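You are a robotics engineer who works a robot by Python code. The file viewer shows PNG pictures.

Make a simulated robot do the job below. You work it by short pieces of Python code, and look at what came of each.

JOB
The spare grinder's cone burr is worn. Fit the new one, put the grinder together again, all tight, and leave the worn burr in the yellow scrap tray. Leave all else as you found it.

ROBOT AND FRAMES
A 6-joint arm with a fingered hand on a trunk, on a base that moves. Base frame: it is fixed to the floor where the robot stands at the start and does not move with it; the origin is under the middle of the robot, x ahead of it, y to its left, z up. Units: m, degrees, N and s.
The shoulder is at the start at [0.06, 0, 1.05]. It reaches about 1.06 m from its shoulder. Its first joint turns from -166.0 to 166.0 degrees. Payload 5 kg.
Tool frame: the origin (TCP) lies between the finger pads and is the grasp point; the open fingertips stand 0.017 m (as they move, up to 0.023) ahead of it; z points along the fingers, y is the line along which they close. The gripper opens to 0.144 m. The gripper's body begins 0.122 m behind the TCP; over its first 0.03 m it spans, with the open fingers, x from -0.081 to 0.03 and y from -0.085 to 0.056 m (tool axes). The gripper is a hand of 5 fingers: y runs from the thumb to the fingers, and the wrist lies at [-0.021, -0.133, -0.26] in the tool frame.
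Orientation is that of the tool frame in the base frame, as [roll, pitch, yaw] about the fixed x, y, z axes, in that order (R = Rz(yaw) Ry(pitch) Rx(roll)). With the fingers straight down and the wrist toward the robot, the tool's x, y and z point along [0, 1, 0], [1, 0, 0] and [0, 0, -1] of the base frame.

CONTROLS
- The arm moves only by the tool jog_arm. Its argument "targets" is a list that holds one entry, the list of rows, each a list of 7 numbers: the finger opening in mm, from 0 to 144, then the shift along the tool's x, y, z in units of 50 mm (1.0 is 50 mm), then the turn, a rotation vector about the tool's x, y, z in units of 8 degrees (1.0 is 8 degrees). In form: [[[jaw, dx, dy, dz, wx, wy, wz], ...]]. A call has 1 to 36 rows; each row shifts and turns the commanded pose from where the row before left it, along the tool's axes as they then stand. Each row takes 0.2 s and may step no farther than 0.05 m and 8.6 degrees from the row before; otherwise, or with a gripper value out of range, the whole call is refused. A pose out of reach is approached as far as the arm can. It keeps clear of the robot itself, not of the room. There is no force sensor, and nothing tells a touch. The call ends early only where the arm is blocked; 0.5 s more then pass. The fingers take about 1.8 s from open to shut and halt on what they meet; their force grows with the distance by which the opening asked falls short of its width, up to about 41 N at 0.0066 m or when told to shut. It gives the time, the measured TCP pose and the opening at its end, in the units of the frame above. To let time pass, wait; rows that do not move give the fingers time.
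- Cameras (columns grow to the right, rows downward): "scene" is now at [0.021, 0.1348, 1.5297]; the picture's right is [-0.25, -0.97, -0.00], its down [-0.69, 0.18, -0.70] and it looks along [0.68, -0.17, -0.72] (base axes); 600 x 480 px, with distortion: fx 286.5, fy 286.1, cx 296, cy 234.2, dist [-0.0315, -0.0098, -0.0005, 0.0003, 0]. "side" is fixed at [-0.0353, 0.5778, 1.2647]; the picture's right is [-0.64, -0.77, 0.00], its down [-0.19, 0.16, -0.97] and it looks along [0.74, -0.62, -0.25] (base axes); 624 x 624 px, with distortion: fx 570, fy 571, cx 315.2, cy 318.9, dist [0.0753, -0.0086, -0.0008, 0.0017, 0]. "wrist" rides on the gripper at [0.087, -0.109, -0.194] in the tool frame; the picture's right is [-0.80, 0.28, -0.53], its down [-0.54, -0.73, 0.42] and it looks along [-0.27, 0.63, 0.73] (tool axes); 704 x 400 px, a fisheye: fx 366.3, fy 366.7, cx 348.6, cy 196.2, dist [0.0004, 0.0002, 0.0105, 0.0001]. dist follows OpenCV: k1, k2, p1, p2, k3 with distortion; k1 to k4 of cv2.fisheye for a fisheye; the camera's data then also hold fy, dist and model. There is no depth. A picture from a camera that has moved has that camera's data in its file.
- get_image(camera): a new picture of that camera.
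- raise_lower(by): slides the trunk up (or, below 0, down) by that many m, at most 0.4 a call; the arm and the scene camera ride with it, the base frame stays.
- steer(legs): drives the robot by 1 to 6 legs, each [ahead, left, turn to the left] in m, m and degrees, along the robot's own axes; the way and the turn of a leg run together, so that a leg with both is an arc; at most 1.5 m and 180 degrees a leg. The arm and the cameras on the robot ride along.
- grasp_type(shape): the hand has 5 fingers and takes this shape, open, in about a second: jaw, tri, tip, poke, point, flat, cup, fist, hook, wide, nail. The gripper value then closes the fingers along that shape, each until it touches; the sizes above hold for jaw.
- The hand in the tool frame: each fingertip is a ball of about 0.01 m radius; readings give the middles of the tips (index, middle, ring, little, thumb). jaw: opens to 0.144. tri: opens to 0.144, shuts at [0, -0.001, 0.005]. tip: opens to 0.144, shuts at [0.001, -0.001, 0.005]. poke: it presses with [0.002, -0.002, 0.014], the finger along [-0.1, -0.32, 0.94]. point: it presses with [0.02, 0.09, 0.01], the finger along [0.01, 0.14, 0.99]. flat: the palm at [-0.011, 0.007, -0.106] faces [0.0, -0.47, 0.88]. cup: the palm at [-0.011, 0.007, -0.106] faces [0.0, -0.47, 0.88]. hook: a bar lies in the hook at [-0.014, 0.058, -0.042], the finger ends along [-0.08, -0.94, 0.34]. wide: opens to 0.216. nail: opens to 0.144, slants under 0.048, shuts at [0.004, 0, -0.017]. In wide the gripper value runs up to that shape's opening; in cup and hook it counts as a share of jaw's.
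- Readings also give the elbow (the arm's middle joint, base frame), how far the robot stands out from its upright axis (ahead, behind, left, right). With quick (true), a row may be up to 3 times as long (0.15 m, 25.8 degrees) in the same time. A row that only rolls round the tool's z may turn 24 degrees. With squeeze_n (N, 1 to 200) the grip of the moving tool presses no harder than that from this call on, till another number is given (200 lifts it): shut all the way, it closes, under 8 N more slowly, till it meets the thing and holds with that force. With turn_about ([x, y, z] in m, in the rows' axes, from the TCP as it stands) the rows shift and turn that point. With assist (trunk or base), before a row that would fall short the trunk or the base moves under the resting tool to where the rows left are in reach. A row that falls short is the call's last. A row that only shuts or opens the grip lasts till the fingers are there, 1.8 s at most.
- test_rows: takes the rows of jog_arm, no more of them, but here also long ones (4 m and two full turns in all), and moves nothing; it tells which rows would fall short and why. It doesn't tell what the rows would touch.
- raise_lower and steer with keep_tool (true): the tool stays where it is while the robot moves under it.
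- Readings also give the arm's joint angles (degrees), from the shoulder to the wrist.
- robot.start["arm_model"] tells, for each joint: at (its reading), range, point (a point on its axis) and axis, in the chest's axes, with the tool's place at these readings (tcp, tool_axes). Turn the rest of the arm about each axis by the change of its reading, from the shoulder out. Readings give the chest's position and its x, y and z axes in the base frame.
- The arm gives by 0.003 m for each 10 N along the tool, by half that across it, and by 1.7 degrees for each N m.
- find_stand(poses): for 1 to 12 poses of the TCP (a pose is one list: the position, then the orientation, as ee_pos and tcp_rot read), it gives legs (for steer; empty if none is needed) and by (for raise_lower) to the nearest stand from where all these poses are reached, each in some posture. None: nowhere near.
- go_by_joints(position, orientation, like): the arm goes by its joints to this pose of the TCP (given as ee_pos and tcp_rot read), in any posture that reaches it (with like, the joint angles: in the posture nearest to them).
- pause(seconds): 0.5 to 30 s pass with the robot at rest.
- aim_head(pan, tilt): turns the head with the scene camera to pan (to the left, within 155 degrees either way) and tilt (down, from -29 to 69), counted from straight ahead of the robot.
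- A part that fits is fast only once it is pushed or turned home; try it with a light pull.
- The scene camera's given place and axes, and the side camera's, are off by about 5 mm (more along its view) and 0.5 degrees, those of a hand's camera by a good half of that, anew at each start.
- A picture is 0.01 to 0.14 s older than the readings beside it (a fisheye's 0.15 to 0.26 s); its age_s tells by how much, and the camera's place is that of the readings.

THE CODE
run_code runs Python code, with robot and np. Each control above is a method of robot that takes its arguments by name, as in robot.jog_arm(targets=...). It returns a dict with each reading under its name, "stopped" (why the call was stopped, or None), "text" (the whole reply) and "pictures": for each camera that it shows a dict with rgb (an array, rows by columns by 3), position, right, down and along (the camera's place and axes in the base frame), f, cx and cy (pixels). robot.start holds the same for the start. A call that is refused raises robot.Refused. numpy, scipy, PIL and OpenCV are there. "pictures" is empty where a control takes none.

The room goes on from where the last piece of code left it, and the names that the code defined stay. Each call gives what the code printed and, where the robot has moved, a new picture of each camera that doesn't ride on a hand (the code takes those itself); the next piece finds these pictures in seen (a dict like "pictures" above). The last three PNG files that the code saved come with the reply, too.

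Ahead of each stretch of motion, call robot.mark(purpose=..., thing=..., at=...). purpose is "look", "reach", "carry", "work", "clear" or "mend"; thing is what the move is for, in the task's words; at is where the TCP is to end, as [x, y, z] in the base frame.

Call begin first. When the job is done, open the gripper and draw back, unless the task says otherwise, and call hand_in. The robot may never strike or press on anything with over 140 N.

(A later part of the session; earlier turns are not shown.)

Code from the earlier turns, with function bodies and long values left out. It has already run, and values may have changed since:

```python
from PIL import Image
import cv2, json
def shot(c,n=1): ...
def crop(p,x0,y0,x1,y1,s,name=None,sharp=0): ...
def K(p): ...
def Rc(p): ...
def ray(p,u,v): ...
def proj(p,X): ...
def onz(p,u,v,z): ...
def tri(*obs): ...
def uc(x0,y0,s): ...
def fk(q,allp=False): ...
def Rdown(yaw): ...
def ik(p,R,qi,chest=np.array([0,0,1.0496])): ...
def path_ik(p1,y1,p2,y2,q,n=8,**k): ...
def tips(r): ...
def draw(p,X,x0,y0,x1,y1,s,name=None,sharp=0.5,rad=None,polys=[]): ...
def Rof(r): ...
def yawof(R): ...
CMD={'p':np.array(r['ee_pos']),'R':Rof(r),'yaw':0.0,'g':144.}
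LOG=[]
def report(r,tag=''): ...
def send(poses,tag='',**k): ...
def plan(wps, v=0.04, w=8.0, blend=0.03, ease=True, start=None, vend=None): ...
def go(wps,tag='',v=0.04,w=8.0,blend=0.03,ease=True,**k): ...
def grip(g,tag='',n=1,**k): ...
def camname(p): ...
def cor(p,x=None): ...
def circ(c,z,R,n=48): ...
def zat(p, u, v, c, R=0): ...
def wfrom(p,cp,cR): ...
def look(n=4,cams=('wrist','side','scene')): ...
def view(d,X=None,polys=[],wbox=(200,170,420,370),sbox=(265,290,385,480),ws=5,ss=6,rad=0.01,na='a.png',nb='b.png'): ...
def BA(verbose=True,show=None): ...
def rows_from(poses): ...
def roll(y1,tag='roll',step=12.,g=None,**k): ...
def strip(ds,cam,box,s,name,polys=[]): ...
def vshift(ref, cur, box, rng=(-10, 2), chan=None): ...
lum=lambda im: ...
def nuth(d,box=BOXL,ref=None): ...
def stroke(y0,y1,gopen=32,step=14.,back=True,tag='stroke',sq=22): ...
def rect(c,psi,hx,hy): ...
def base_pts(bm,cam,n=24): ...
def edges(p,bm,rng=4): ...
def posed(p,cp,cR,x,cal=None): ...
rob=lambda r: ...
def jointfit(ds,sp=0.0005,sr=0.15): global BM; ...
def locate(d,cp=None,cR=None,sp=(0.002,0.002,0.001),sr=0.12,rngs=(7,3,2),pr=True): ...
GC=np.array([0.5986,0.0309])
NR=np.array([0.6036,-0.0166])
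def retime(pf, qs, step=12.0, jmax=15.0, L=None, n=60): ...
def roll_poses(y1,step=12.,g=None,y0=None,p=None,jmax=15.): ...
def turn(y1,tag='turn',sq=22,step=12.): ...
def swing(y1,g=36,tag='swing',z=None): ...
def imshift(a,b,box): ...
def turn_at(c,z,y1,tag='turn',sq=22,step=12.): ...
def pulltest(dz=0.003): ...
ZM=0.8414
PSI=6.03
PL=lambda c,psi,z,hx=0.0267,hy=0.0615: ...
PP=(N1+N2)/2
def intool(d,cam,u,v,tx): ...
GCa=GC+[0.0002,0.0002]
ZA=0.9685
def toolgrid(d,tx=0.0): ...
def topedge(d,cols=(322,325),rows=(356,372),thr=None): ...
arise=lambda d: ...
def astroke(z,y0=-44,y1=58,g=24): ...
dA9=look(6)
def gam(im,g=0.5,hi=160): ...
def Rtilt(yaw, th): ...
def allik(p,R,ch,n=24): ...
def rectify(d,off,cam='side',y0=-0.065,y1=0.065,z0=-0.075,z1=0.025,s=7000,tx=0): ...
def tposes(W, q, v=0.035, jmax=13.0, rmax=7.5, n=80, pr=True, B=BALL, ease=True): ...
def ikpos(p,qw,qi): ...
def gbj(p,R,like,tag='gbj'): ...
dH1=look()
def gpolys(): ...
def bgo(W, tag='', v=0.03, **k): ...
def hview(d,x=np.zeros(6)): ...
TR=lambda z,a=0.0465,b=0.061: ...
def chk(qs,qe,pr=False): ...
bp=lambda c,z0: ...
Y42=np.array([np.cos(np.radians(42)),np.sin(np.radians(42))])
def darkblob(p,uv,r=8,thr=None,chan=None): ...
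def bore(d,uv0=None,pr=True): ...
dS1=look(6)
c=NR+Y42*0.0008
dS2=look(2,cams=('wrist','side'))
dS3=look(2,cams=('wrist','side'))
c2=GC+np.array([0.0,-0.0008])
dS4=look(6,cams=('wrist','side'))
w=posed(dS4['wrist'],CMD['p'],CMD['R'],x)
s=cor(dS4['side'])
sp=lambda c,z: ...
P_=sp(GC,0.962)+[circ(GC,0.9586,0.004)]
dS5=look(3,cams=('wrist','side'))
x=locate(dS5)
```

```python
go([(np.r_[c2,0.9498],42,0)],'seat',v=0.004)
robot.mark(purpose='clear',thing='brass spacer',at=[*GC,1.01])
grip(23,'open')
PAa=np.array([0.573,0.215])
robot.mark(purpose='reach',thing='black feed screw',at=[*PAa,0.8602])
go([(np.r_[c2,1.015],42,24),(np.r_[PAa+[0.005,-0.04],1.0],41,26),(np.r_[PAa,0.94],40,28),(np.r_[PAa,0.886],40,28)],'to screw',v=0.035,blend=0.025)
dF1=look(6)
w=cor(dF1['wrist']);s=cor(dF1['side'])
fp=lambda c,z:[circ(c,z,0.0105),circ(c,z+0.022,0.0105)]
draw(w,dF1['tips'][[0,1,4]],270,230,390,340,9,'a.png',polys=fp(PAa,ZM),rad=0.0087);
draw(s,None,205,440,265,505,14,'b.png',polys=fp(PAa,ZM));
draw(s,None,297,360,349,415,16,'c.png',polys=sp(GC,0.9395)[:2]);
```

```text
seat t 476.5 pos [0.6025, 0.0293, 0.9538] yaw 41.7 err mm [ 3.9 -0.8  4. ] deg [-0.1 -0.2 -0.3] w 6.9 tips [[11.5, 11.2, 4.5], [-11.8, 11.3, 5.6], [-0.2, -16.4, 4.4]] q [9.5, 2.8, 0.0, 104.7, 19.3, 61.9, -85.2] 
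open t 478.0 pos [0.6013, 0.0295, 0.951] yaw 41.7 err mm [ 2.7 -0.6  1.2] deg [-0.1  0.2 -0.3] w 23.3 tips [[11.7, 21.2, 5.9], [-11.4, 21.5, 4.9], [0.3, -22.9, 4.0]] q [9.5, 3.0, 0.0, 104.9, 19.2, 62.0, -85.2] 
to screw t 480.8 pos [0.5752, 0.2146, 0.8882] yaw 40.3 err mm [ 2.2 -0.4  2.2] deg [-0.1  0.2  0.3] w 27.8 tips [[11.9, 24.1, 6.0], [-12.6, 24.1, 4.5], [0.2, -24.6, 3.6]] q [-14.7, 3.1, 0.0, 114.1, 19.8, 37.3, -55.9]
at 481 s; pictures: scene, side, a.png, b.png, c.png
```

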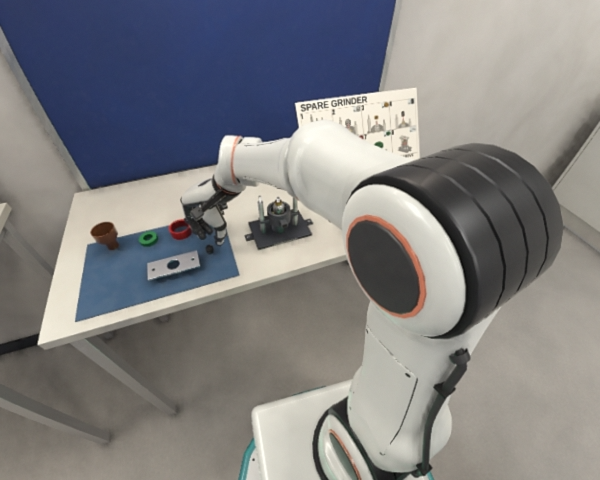

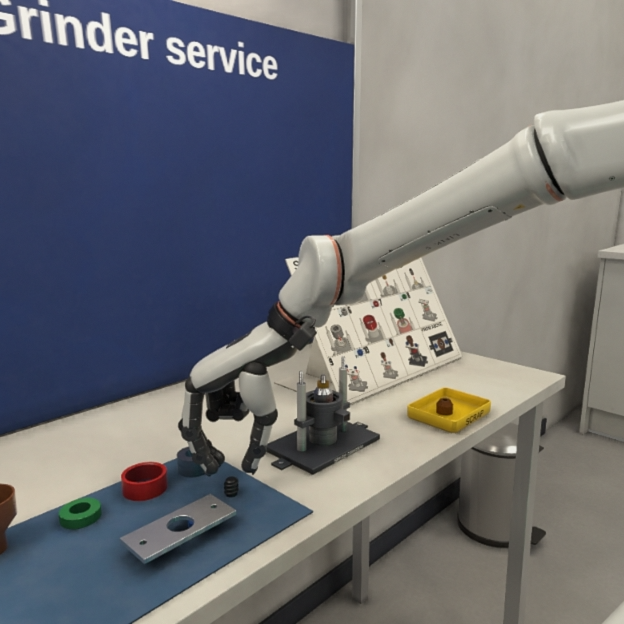

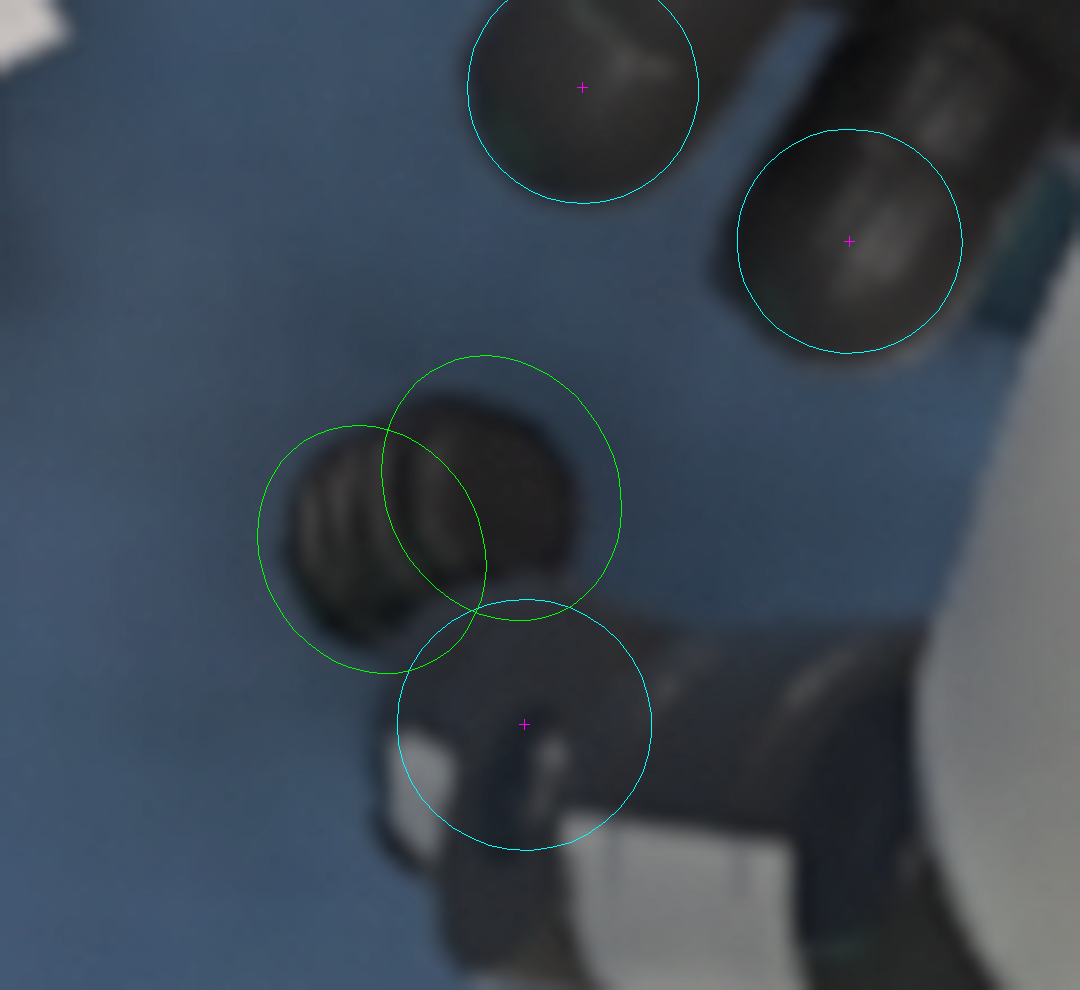

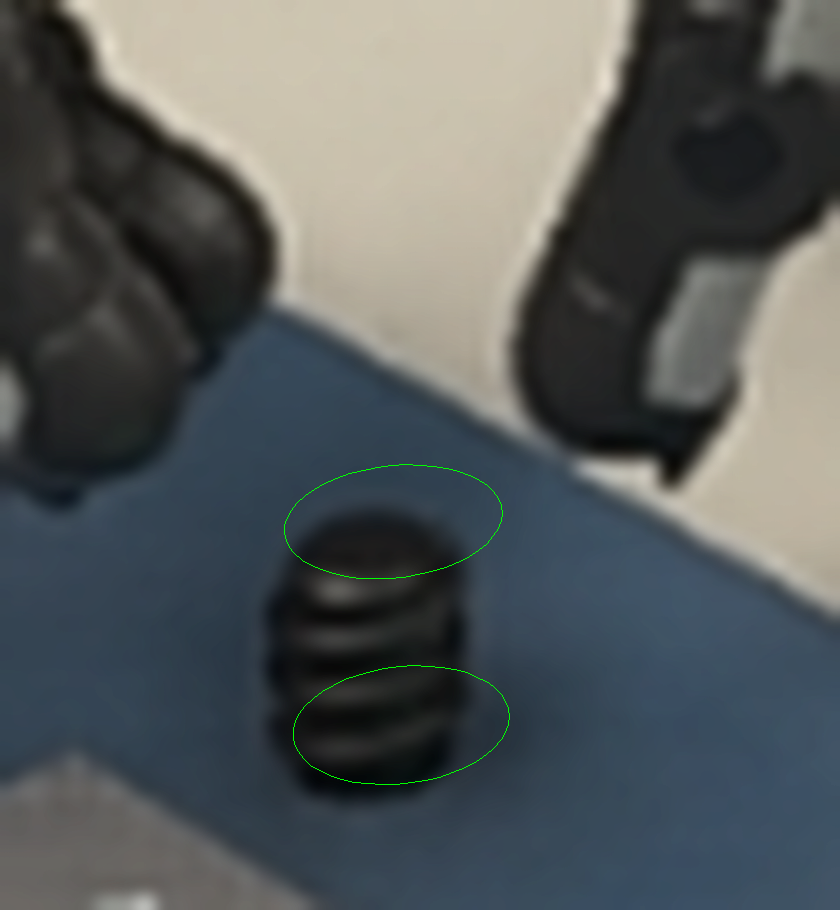

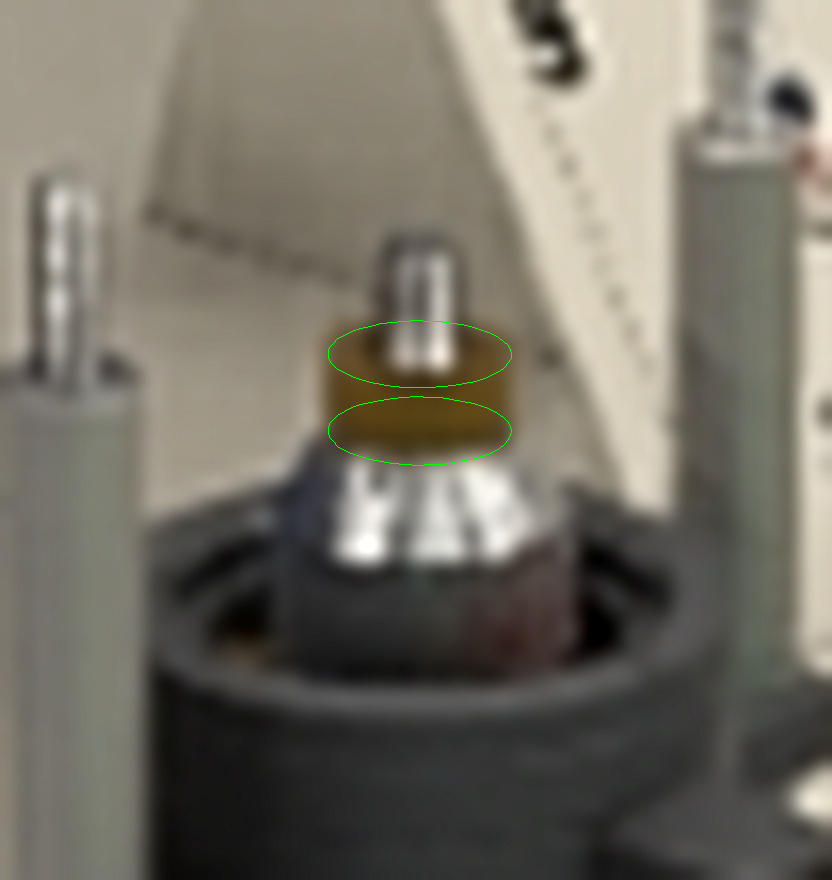

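```python
dF2=look(4)
strip([dA9,dH1,dS5,dF1,dF2],'side',(215,465,255,505),7,'b.png')
strip([dF1,dF2],'wrist',(280,250,360,320),9,'a.png')
print(robot.get_image(camera='side')['text'][:60])
```

```text
taken
at 481 s; pictures: b.png, a.png
```

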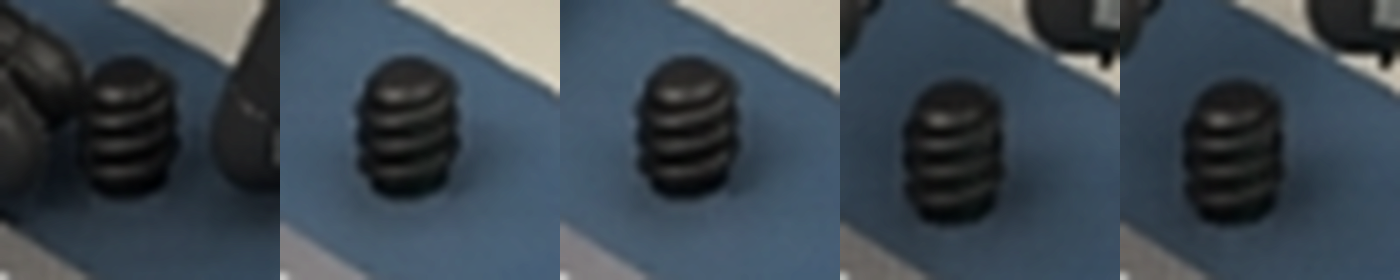

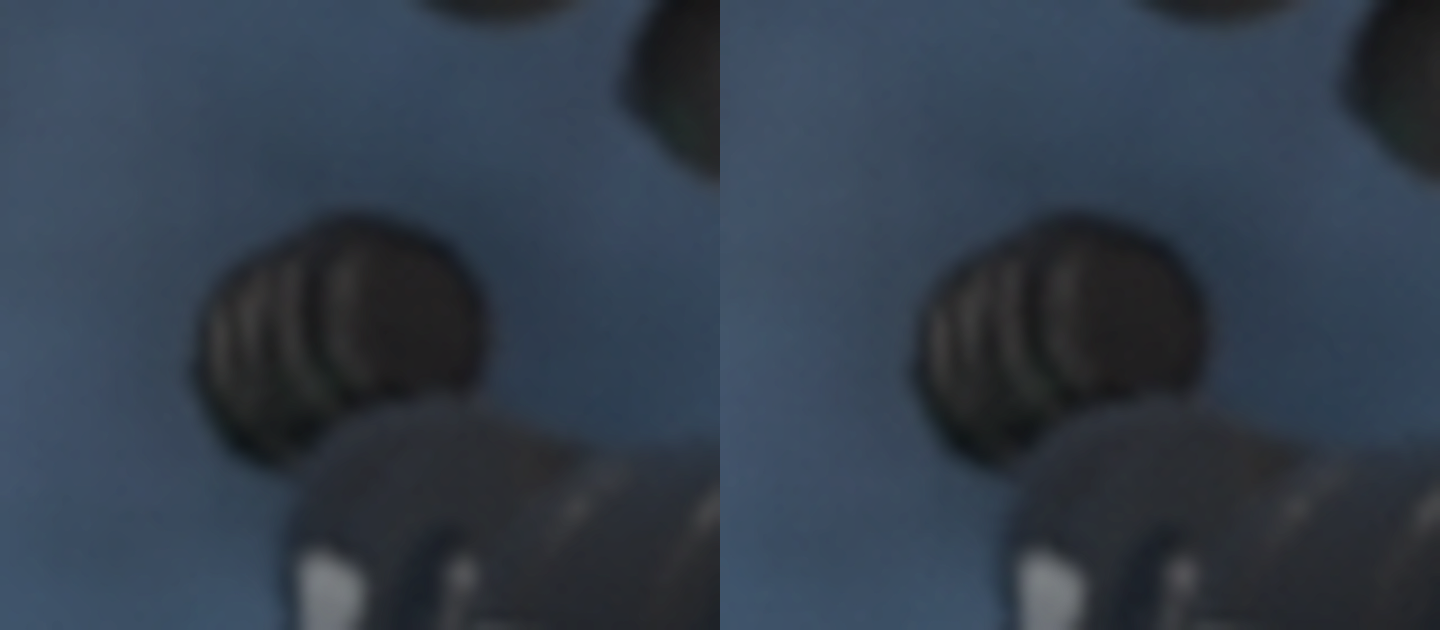

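```python
uw=uc(270,230,9);us=uc(205,440,14)
print('top',tri((w,*uw(485,497)),(s,*us(378,550))))
print('bot',tri((w,*uw(375,548)),(s,*us(372,755))))
print(onz(w,*uw(485,497),0.8634),onz(s,*us(378,550),0.8634),onz(s,*us(372,755),ZM))
c=np.array([0.5715,0.2155])
fp=lambda c,z:[circ(c,z,0.008),circ(c,z+0.022,0.008)]
draw(w,None,290,260,350,320,16,'a.png',polys=fp(c,ZM));
draw(s,None,215,465,255,505,22,'b.png',polys=fp(c,ZM));
for L in LOG:
    if L[0] in('astroke',) or (np.linalg.norm(L[1]['p'][:2]-GC)<0.005 and 0.966<L[1]['p'][2]<0.9745 and L[2]['time_s']<400 and L[2]['time_s']>270): print(L[0],L[2]['time_s'],L[1]['p'].round(4),'%.0f'%L[1]['yaw'],L[1]['g'],((np.array(L[2]['ee_pos'])-L[1]['p'])*1000).round(1),L[2]['grip_width'],(np.array(L[2]['fingertips'])[[0,1,4]]*1000).round(1).tolist())
print(GCa,ZA)
```

```text
top (array([0.5742, 0.2154, 0.8595]), [array([ 0.4, -0.9]), array([0.5, 0.2])])
bot (array([0.5768, 0.2154, 0.8361]), [array([ 0.4, -0.8]), array([0.5, 0.2])])
[0.5711 0.2149 0.8634] [0.5693 0.219  0.8634] [0.5702 0.2201 0.8414]
astroke 266.6 [0.5988 0.0311 0.969 ] 58 0 [ 1.4 -1.3  1.6] 0.0111 [[12.0, 11.3, 4.7], [-13.7, 13.3, 5.4], [2.4, -17.5, 3.4]]
astroke 274.3 [0.5988 0.0311 0.969 ] 58 0 [-0.1 -0.9  1.5] 0.0093 [[13.9, 11.2, 4.5], [-12.7, 14.7, 4.7], [1.9, -16.2, 3.8]]
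open 275.8 [0.5988 0.0311 0.969 ] 58 24 [ 1.3 -0.4  0.9] 0.0246 [[13.4, 22.4, 5.4], [-11.4, 20.9, 5.8], [0.9, -24.2, 3.9]]
astroke 282.2 [0.5988 0.0311 0.97  ] 58 0 [-0.3 -2.4  2. ] 0.0105 [[11.0, 12.8, 3.7], [-12.2, 14.0, 5.4], [0.9, -15.9, 4.0]]
open 283.7 [0.5988 0.0311 0.97  ] 58 24 [0.7 0.2 1.3] 0.0265 [[12.3, 21.4, 5.7], [-12.5, 22.2, 5.1], [-0.1, -24.4, 3.9]]
astroke 290.0 [0.5988 0.0311 0.97  ] 58 0 [ 0.2 -1.2  1.2] 0.0104 [[12.2, 10.6, 4.5], [-12.3, 14.1, 5.2], [0.5, -16.8, 3.8]]
open 291.5 [0.5988 0.0311 0.97  ] 58 24 [2.  1.4 0.9] 0.0263 [[12.4, 22.2, 6.3], [-13.3, 22.1, 4.6], [0.2, -24.3, 4.1]]
astroke 298.2 [0.5988 0.0311 0.97  ] 58 0 [ 2.3 -0.5  1.5] 0.0114 [[11.7, 12.0, 4.6], [-13.7, 11.6, 4.9], [0.6, -18.2, 3.6]]
open 299.7 [0.5988 0.0311 0.97  ] 58 24 [2.1 0.3 0.9] 0.0229 [[11.9, 22.4, 6.1], [-12.0, 22.5, 6.3], [-0.1, -22.4, 3.7]]
astroke 306.6 [0.5988 0.0311 0.971 ] 58 0 [ 0.2 -1.3  1.3] 0.0089 [[12.4, 11.5, 5.0], [-13.3, 12.9, 5.2], [-0.5, -17.0, 3.6]]
open 308.1 [0.5988 0.0311 0.971 ] 58 24 [ 1.8 -0.4  0.4] 0.0248 [[11.8, 21.7, 6.1], [-11.7, 21.7, 4.8], [0.0, -24.0, 3.9]]
astroke 314.7 [0.5988 0.0311 0.971 ] 58 0 [ 1.4 -1.1  2.3] 0.009 [[11.9, 11.7, 4.9], [-13.2, 13.1, 4.6], [1.2, -17.1, 4.2]]
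astroke 323.4 [0.5988 0.0311 0.971 ] 58 0 [ 1.5 -1.   1.3] 0.0092 [[11.7, 12.0, 5.5], [-13.1, 12.4, 4.7], [2.5, -17.3, 3.9]]
open 324.9 [0.5988 0.0311 0.971 ] 58 24 [ 1.  -0.5  1.7] 0.025 [[12.1, 22.1, 5.8], [-12.1, 21.5, 6.2], [0.0, -23.1, 4.2]]
astroke 331.4 [0.5988 0.0311 0.972 ] 58 0 [ 0.9 -2.9  1.9] 0.0103 [[12.3, 12.3, 5.1], [-11.1, 13.6, 4.2], [0.9, -17.5, 3.9]]
open 332.9 [0.5988 0.0311 0.972 ] 58 24 [1.2 0.6 2. ] 0.0225 [[11.4, 21.7, 6.3], [-11.5, 21.2, 5.4], [-0.6, -24.0, 5.7]]
astroke 339.4 [0.5988 0.0311 0.972 ] 58 0 [ 0.9 -1.9  2.2] 0.0077 [[12.1, 12.1, 4.7], [-12.5, 13.4, 5.5], [0.9, -16.2, 6.2]]
astroke 348.3 [0.5988 0.0311 0.972 ] 58 0 [ 0.5 -1.7  1.3] 0.009 [[13.1, 12.0, 4.9], [-12.3, 15.6, 5.5], [1.3, -16.3, 3.9]]
[0.5988 0.0311] 0.9685
at 481 s; pictures: a.png, b.png
```

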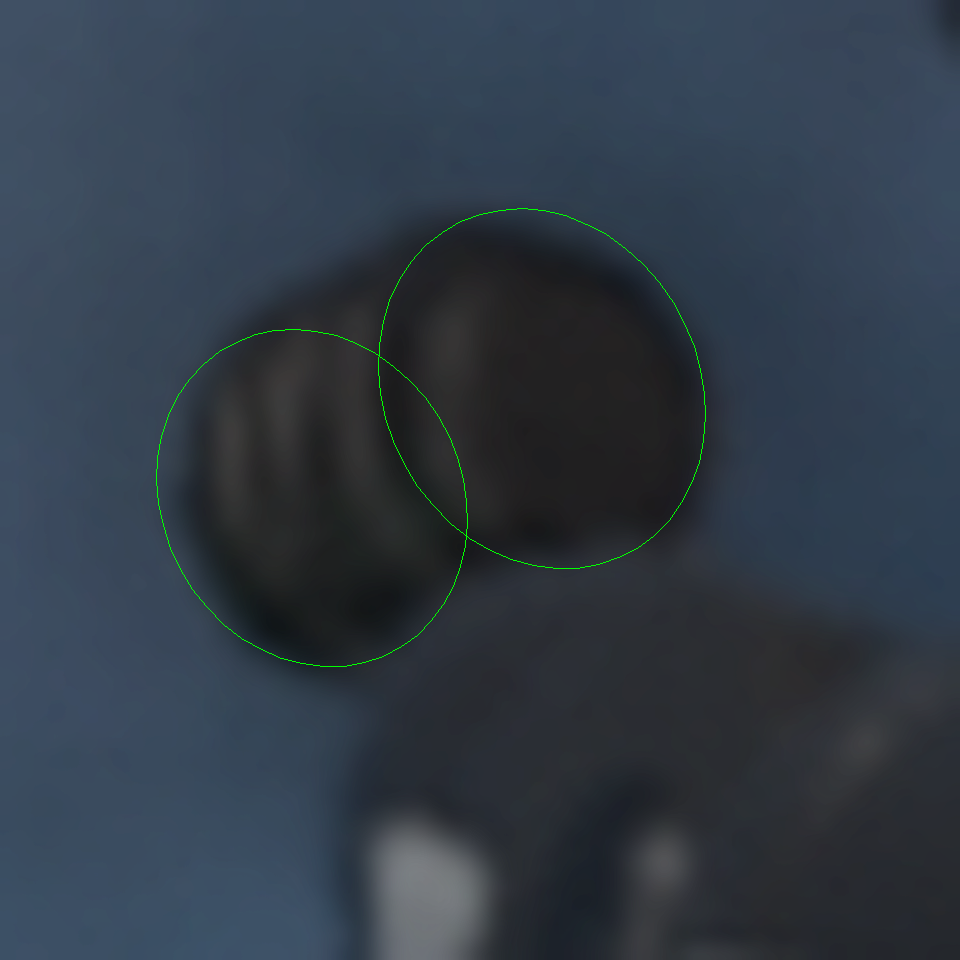

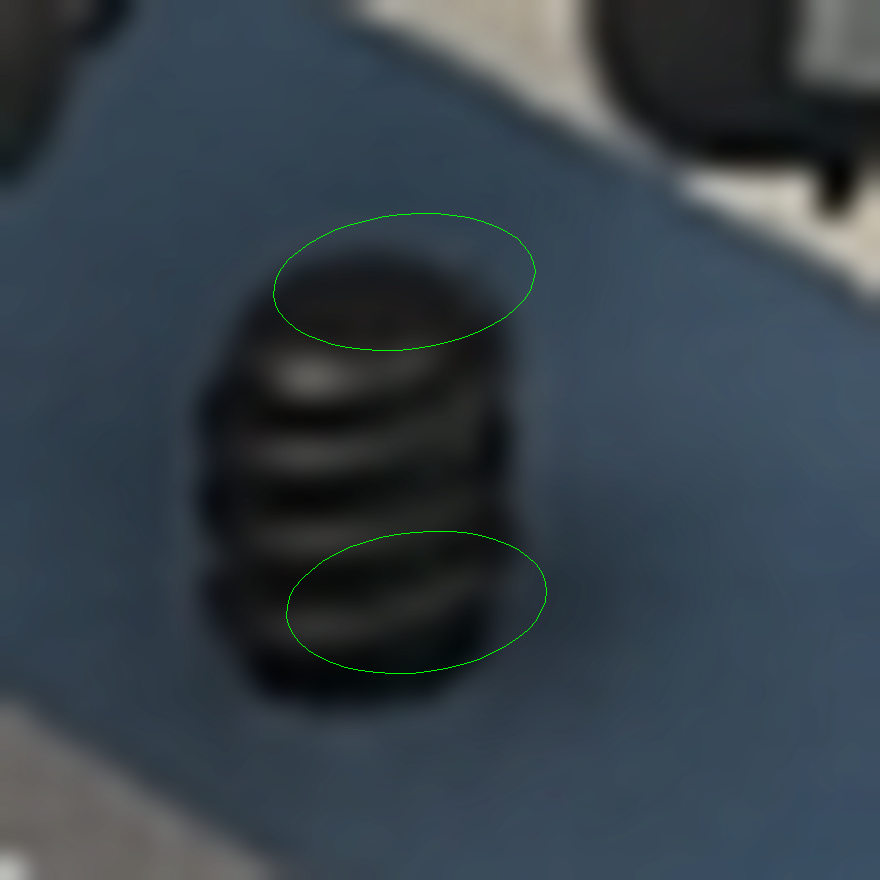

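```python
c=np.array([0.5712,0.2162])
go([(np.r_[c,0.8602],40,28)],'down',v=0.008)
dF3=look(4,cams=('wrist','side'))
w=cor(dF3['wrist']);s=cor(dF3['side'])
draw(w,dF3['tips'][[0,1,4]],290,220,390,330,9,'a.png',polys=fp(c,ZM),rad=0.0087);
draw(s,dF3['tips'][[0,1,4]],200,455,265,510,14,'b.png',polys=fp(c,ZM),rad=0.0087);
```

```text
down t 482.5 pos [0.574, 0.2143, 0.8621] yaw 40.2 err mm [ 2.8 -1.9  1.9] deg [0.  0.1 0.2] w 27.8 tips [[11.9, 24.1, 6.0], [-12.6, 24.1, 4.5], [0.2, -24.6, 3.6]] q [-14.7, 4.5, 0.0, 116.3, 24.0, 33.6, -58.6]
at 483 s; pictures: scene, side, a.png, b.png
```

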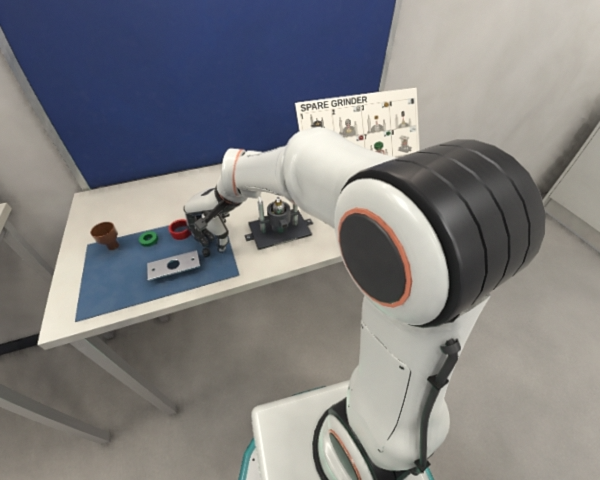

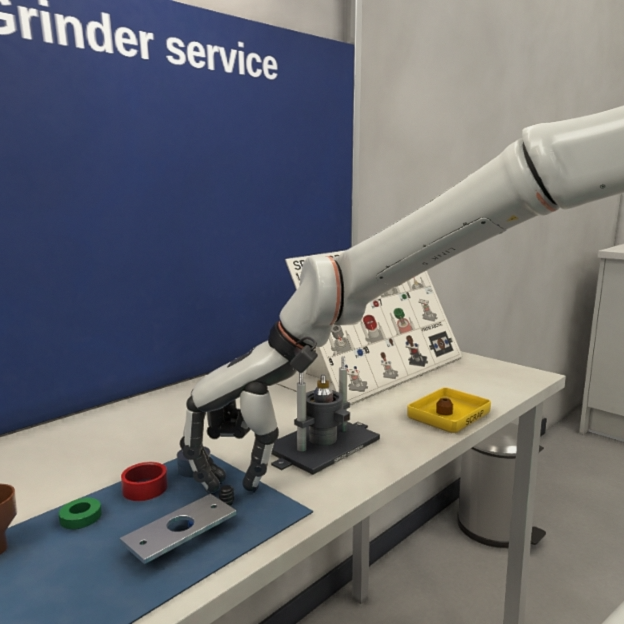

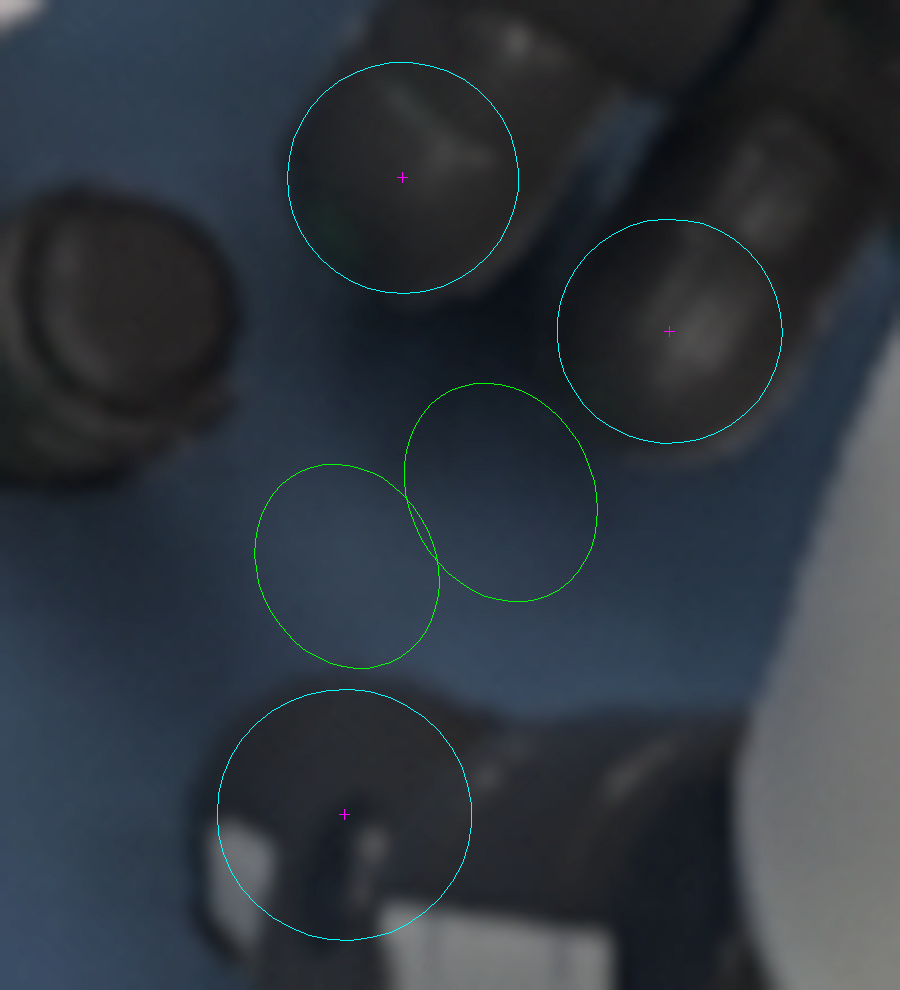

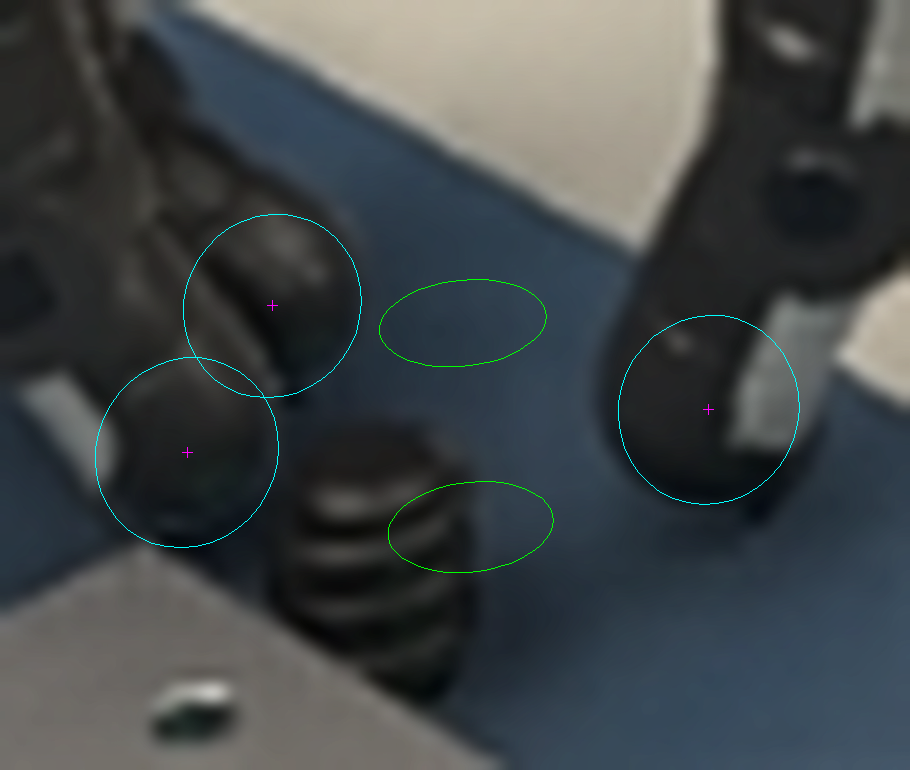

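```python
uw=uc(290,220,9);us=uc(200,455,14)
X,e=tri((w,*uw(138,298)),(s,*us(375,462)));print(X,e,onz(w,*uw(138,298),0.8634),onz(s,*us(375,462),0.8634))
cF=onz(w,*uw(138,298),0.8634)[:2]
draw(w,None,170,120,400,340,5,'a.png',polys=fp(cF,ZM)+[PL(PP,PSI,0.862)]);
dF4=look(4)
strip([dF3,dF4],'side',(200,465,255,515),12,'b.png',polys=fp(cF,ZM))
print(dF4['r']['time_s'],np.array(dF4['r']['fingertips'])*1000, dF4['tips'])
```

```text
[0.5494 0.2383 0.8667] [array([ 0.7, -1.2]), array([0.5, 0.3])] [0.5506 0.2382 0.8634] [0.5552 0.2357 0.8634]
482.5 [[ 11.9  24.1   6. ]
 [-12.6  24.1   4.5]
 [-34.9 -10.2 -78.1]
 [-51.5 -11.7 -87.7]
 [  0.2 -24.6   3.6]] [[0.582  0.2408 0.8542]
 [0.5978 0.222  0.8557]
 [0.5858 0.1829 0.9383]
 [0.5953 0.1692 0.9479]
 [0.5522 0.2005 0.8566]]
at 483 s; pictures: a.png, b.png
```

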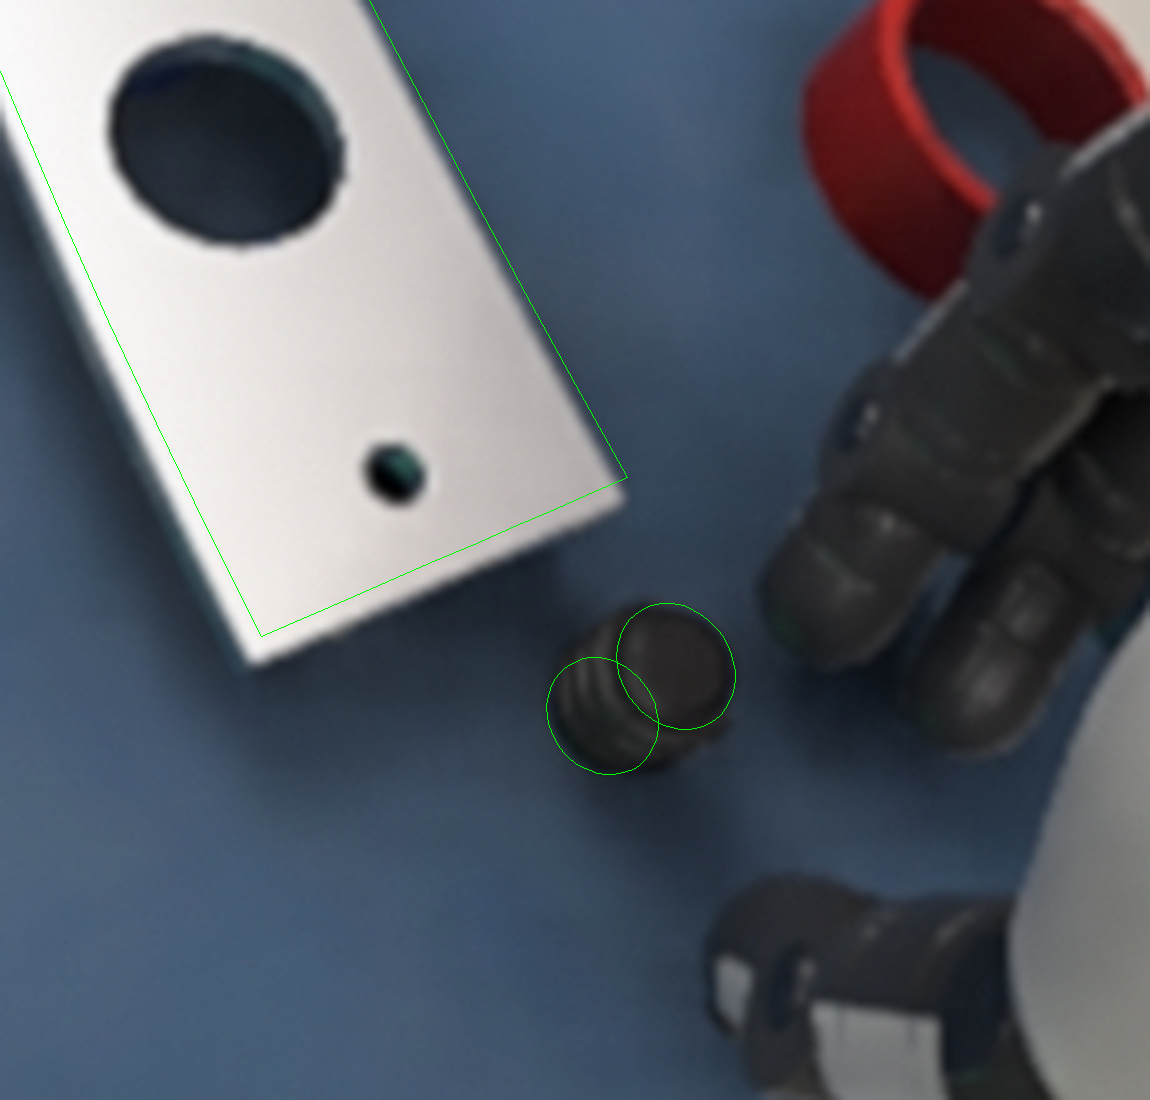

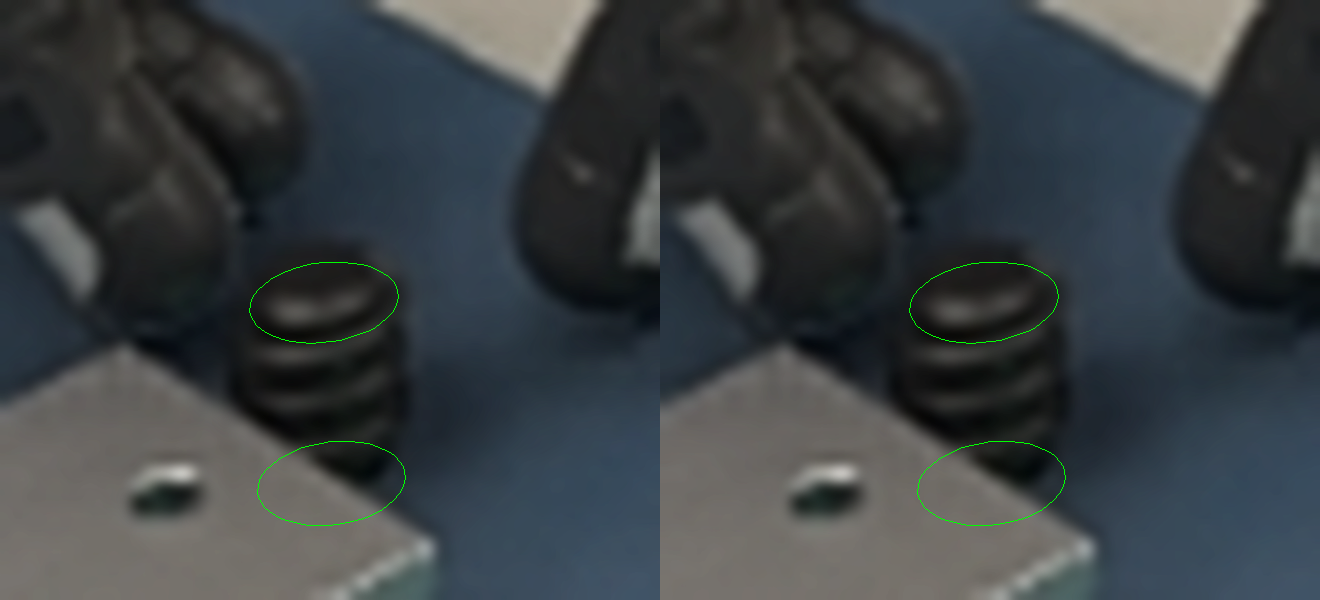

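```python
r=robot.pause(seconds=0.5);report(r,'pause')
dF5=look(3)
strip([dF4,dF5],'side',(200,465,255,515),12,'b.png',polys=fp(cF,ZM))
strip([dF4,dF5],'wrist',(250,190,390,330),5,'a.png',polys=fp(cF,ZM))
print({k:dF5[k].get('age_s') for k in ('wrist','side','scene')})
```

```text
pause t 483.0 pos [0.5739, 0.2142, 0.8622] yaw 40.2 err mm [ 2.7 -2.   2. ] deg [0.  0.1 0.2] w 27.8 tips [[11.9, 24.1, 6.0], [-12.6, 24.1, 4.5], [0.2, -24.6, 3.6]] q [-14.7, 4.4, 0.0, 116.3, 24.0, 33.6, -58.6] 
{'wrist': 0.205, 'side': 0.069, 'scene': 0.038}
at 483 s; pictures: scene, side, b.png, a.png
```

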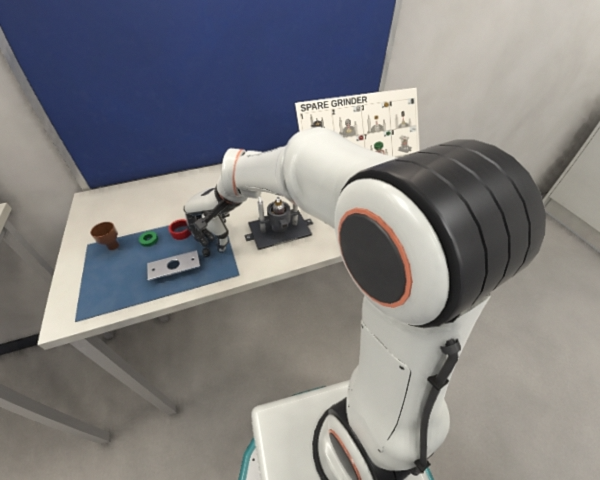

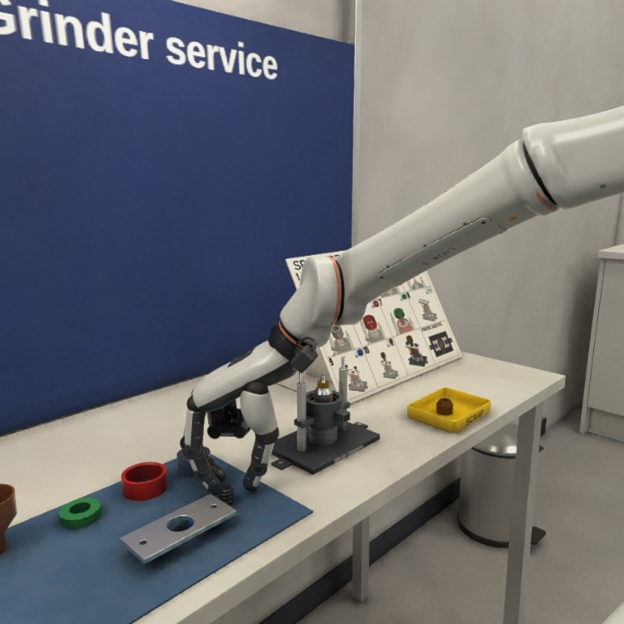

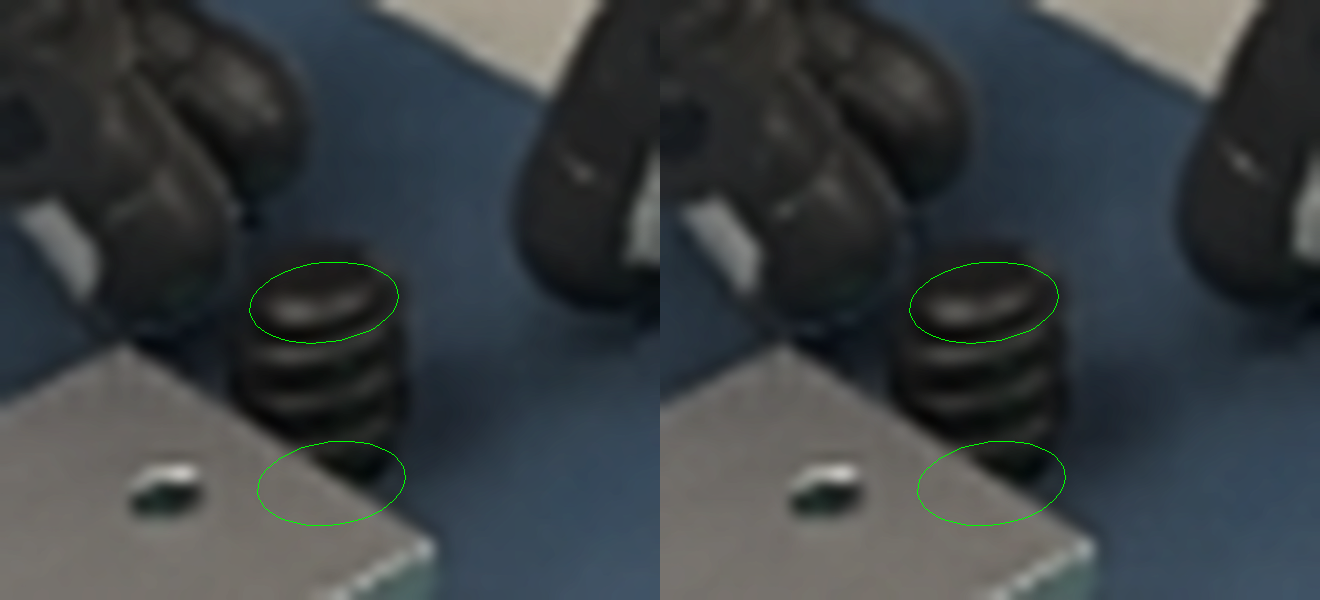

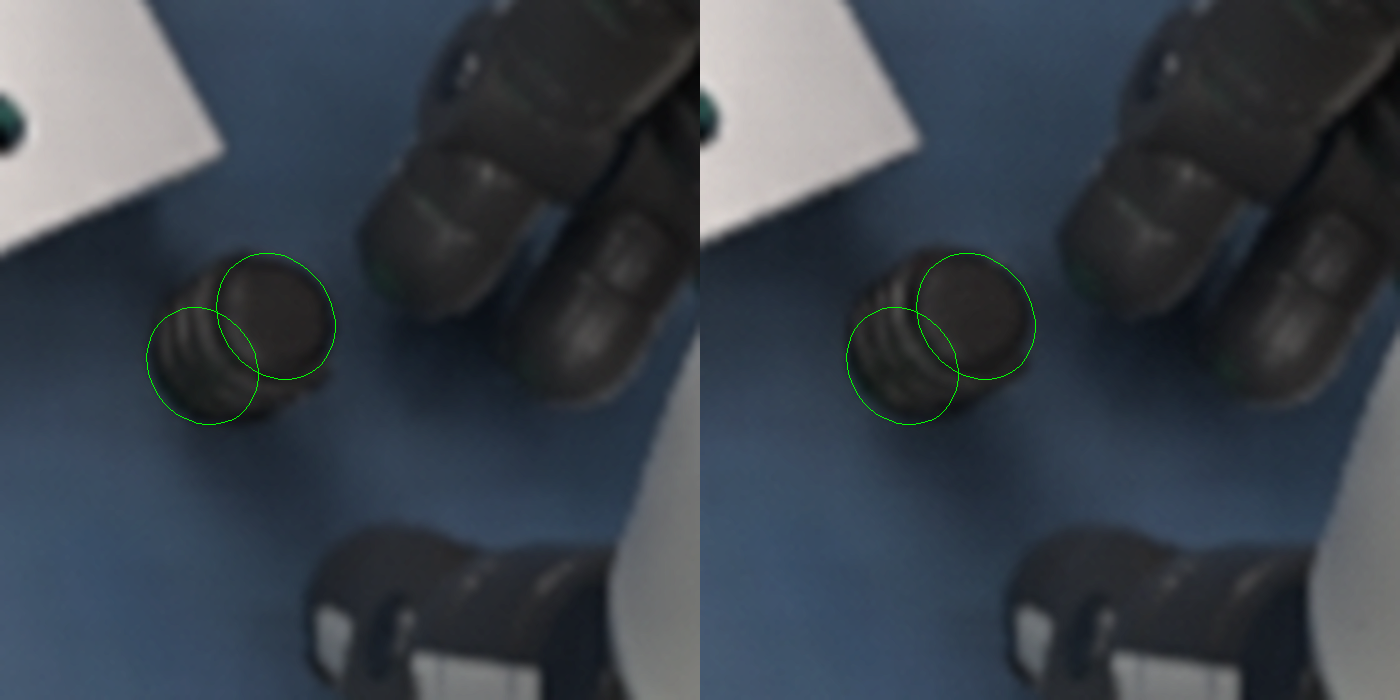

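```python
def blobc(p,uv,r=14,thr=None):
    u,v=np.round(uv).astype(int);im=p['rgb'][v-r:v+r+1,u-r:u+r+1].astype(float)
    m=(im[...,2]-im[...,0]<14)&(im.sum(2)<260)
    n,lab=cv2.connectedComponents(m.astype(np.uint8));m=lab==lab[r,r]
    yy,xx=np.nonzero(m);return u-r+xx.mean(),v-r+yy.mean(),m.sum()
for nm,dd in (('dA9',dA9),('dH1',dH1),('dS5',dS5)):
    s=cor(dd['side']);b=blobc(s,(233.5,483));print(nm,np.round(b,1),onz(s,b[0],b[1],ZM+0.011).round(4))
s=cor(dF1['side']);b=blobc(s,(231,487));print('dF1',np.round(b,1),onz(s,b[0],b[1],ZM+0.011).round(4))
print(dA9['cmd'])
w=cor(dA9['wrist']);ims=[gam(draw(w,None,290,230,390,330,6,None,polys=fp([0.573,0.215],ZM)),0.7,130)]
w=cor(dF5['wrist']);ims+=[gam(draw(w,None,250,200,350,300,6,None,polys=fp(cF,ZM)),0.7,130)]
Image.fromarray(np.hstack(ims)).save('a.png')
ims=[gam(draw(cor(dA9['side']),None,210,462,255,512,12,None,polys=fp([0.573,0.215],ZM)),0.7,130),gam(draw(cor(dF5['side']),None,205,465,250,515,12,None,polys=fp(cF,ZM)),0.7,130)]
Image.fromarray(np.hstack(ims)).save('b.png')
strip([dS1,dF1,dF5],'scene',(185,220,240,275),8,'c.png',polys=fp(cF,ZM))
```

```text
dA9 [229.1 482.5 412. ] [0.5797 0.2169 0.8524]
dH1 [232.9 482.8 217. ] [0.5755 0.2134 0.8524]
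dS5 [233. 483. 222.] [0.5752 0.2134 0.8524]
dF1 [230.8 486.6 254. ] [0.5693 0.2205 0.8524]
{'p': array([0.57  , 0.215 , 0.8602]), 'R': array([[-0.6428,  0.766 ,  0.    ],
       [ 0.766 ,  0.6428,  0.    ],
       [ 0.    ,  0.    , -1.    ]]), 'yaw': array(40.), 'g': array(28)}
at 483 s; pictures: a.png, b.png, c.png
```

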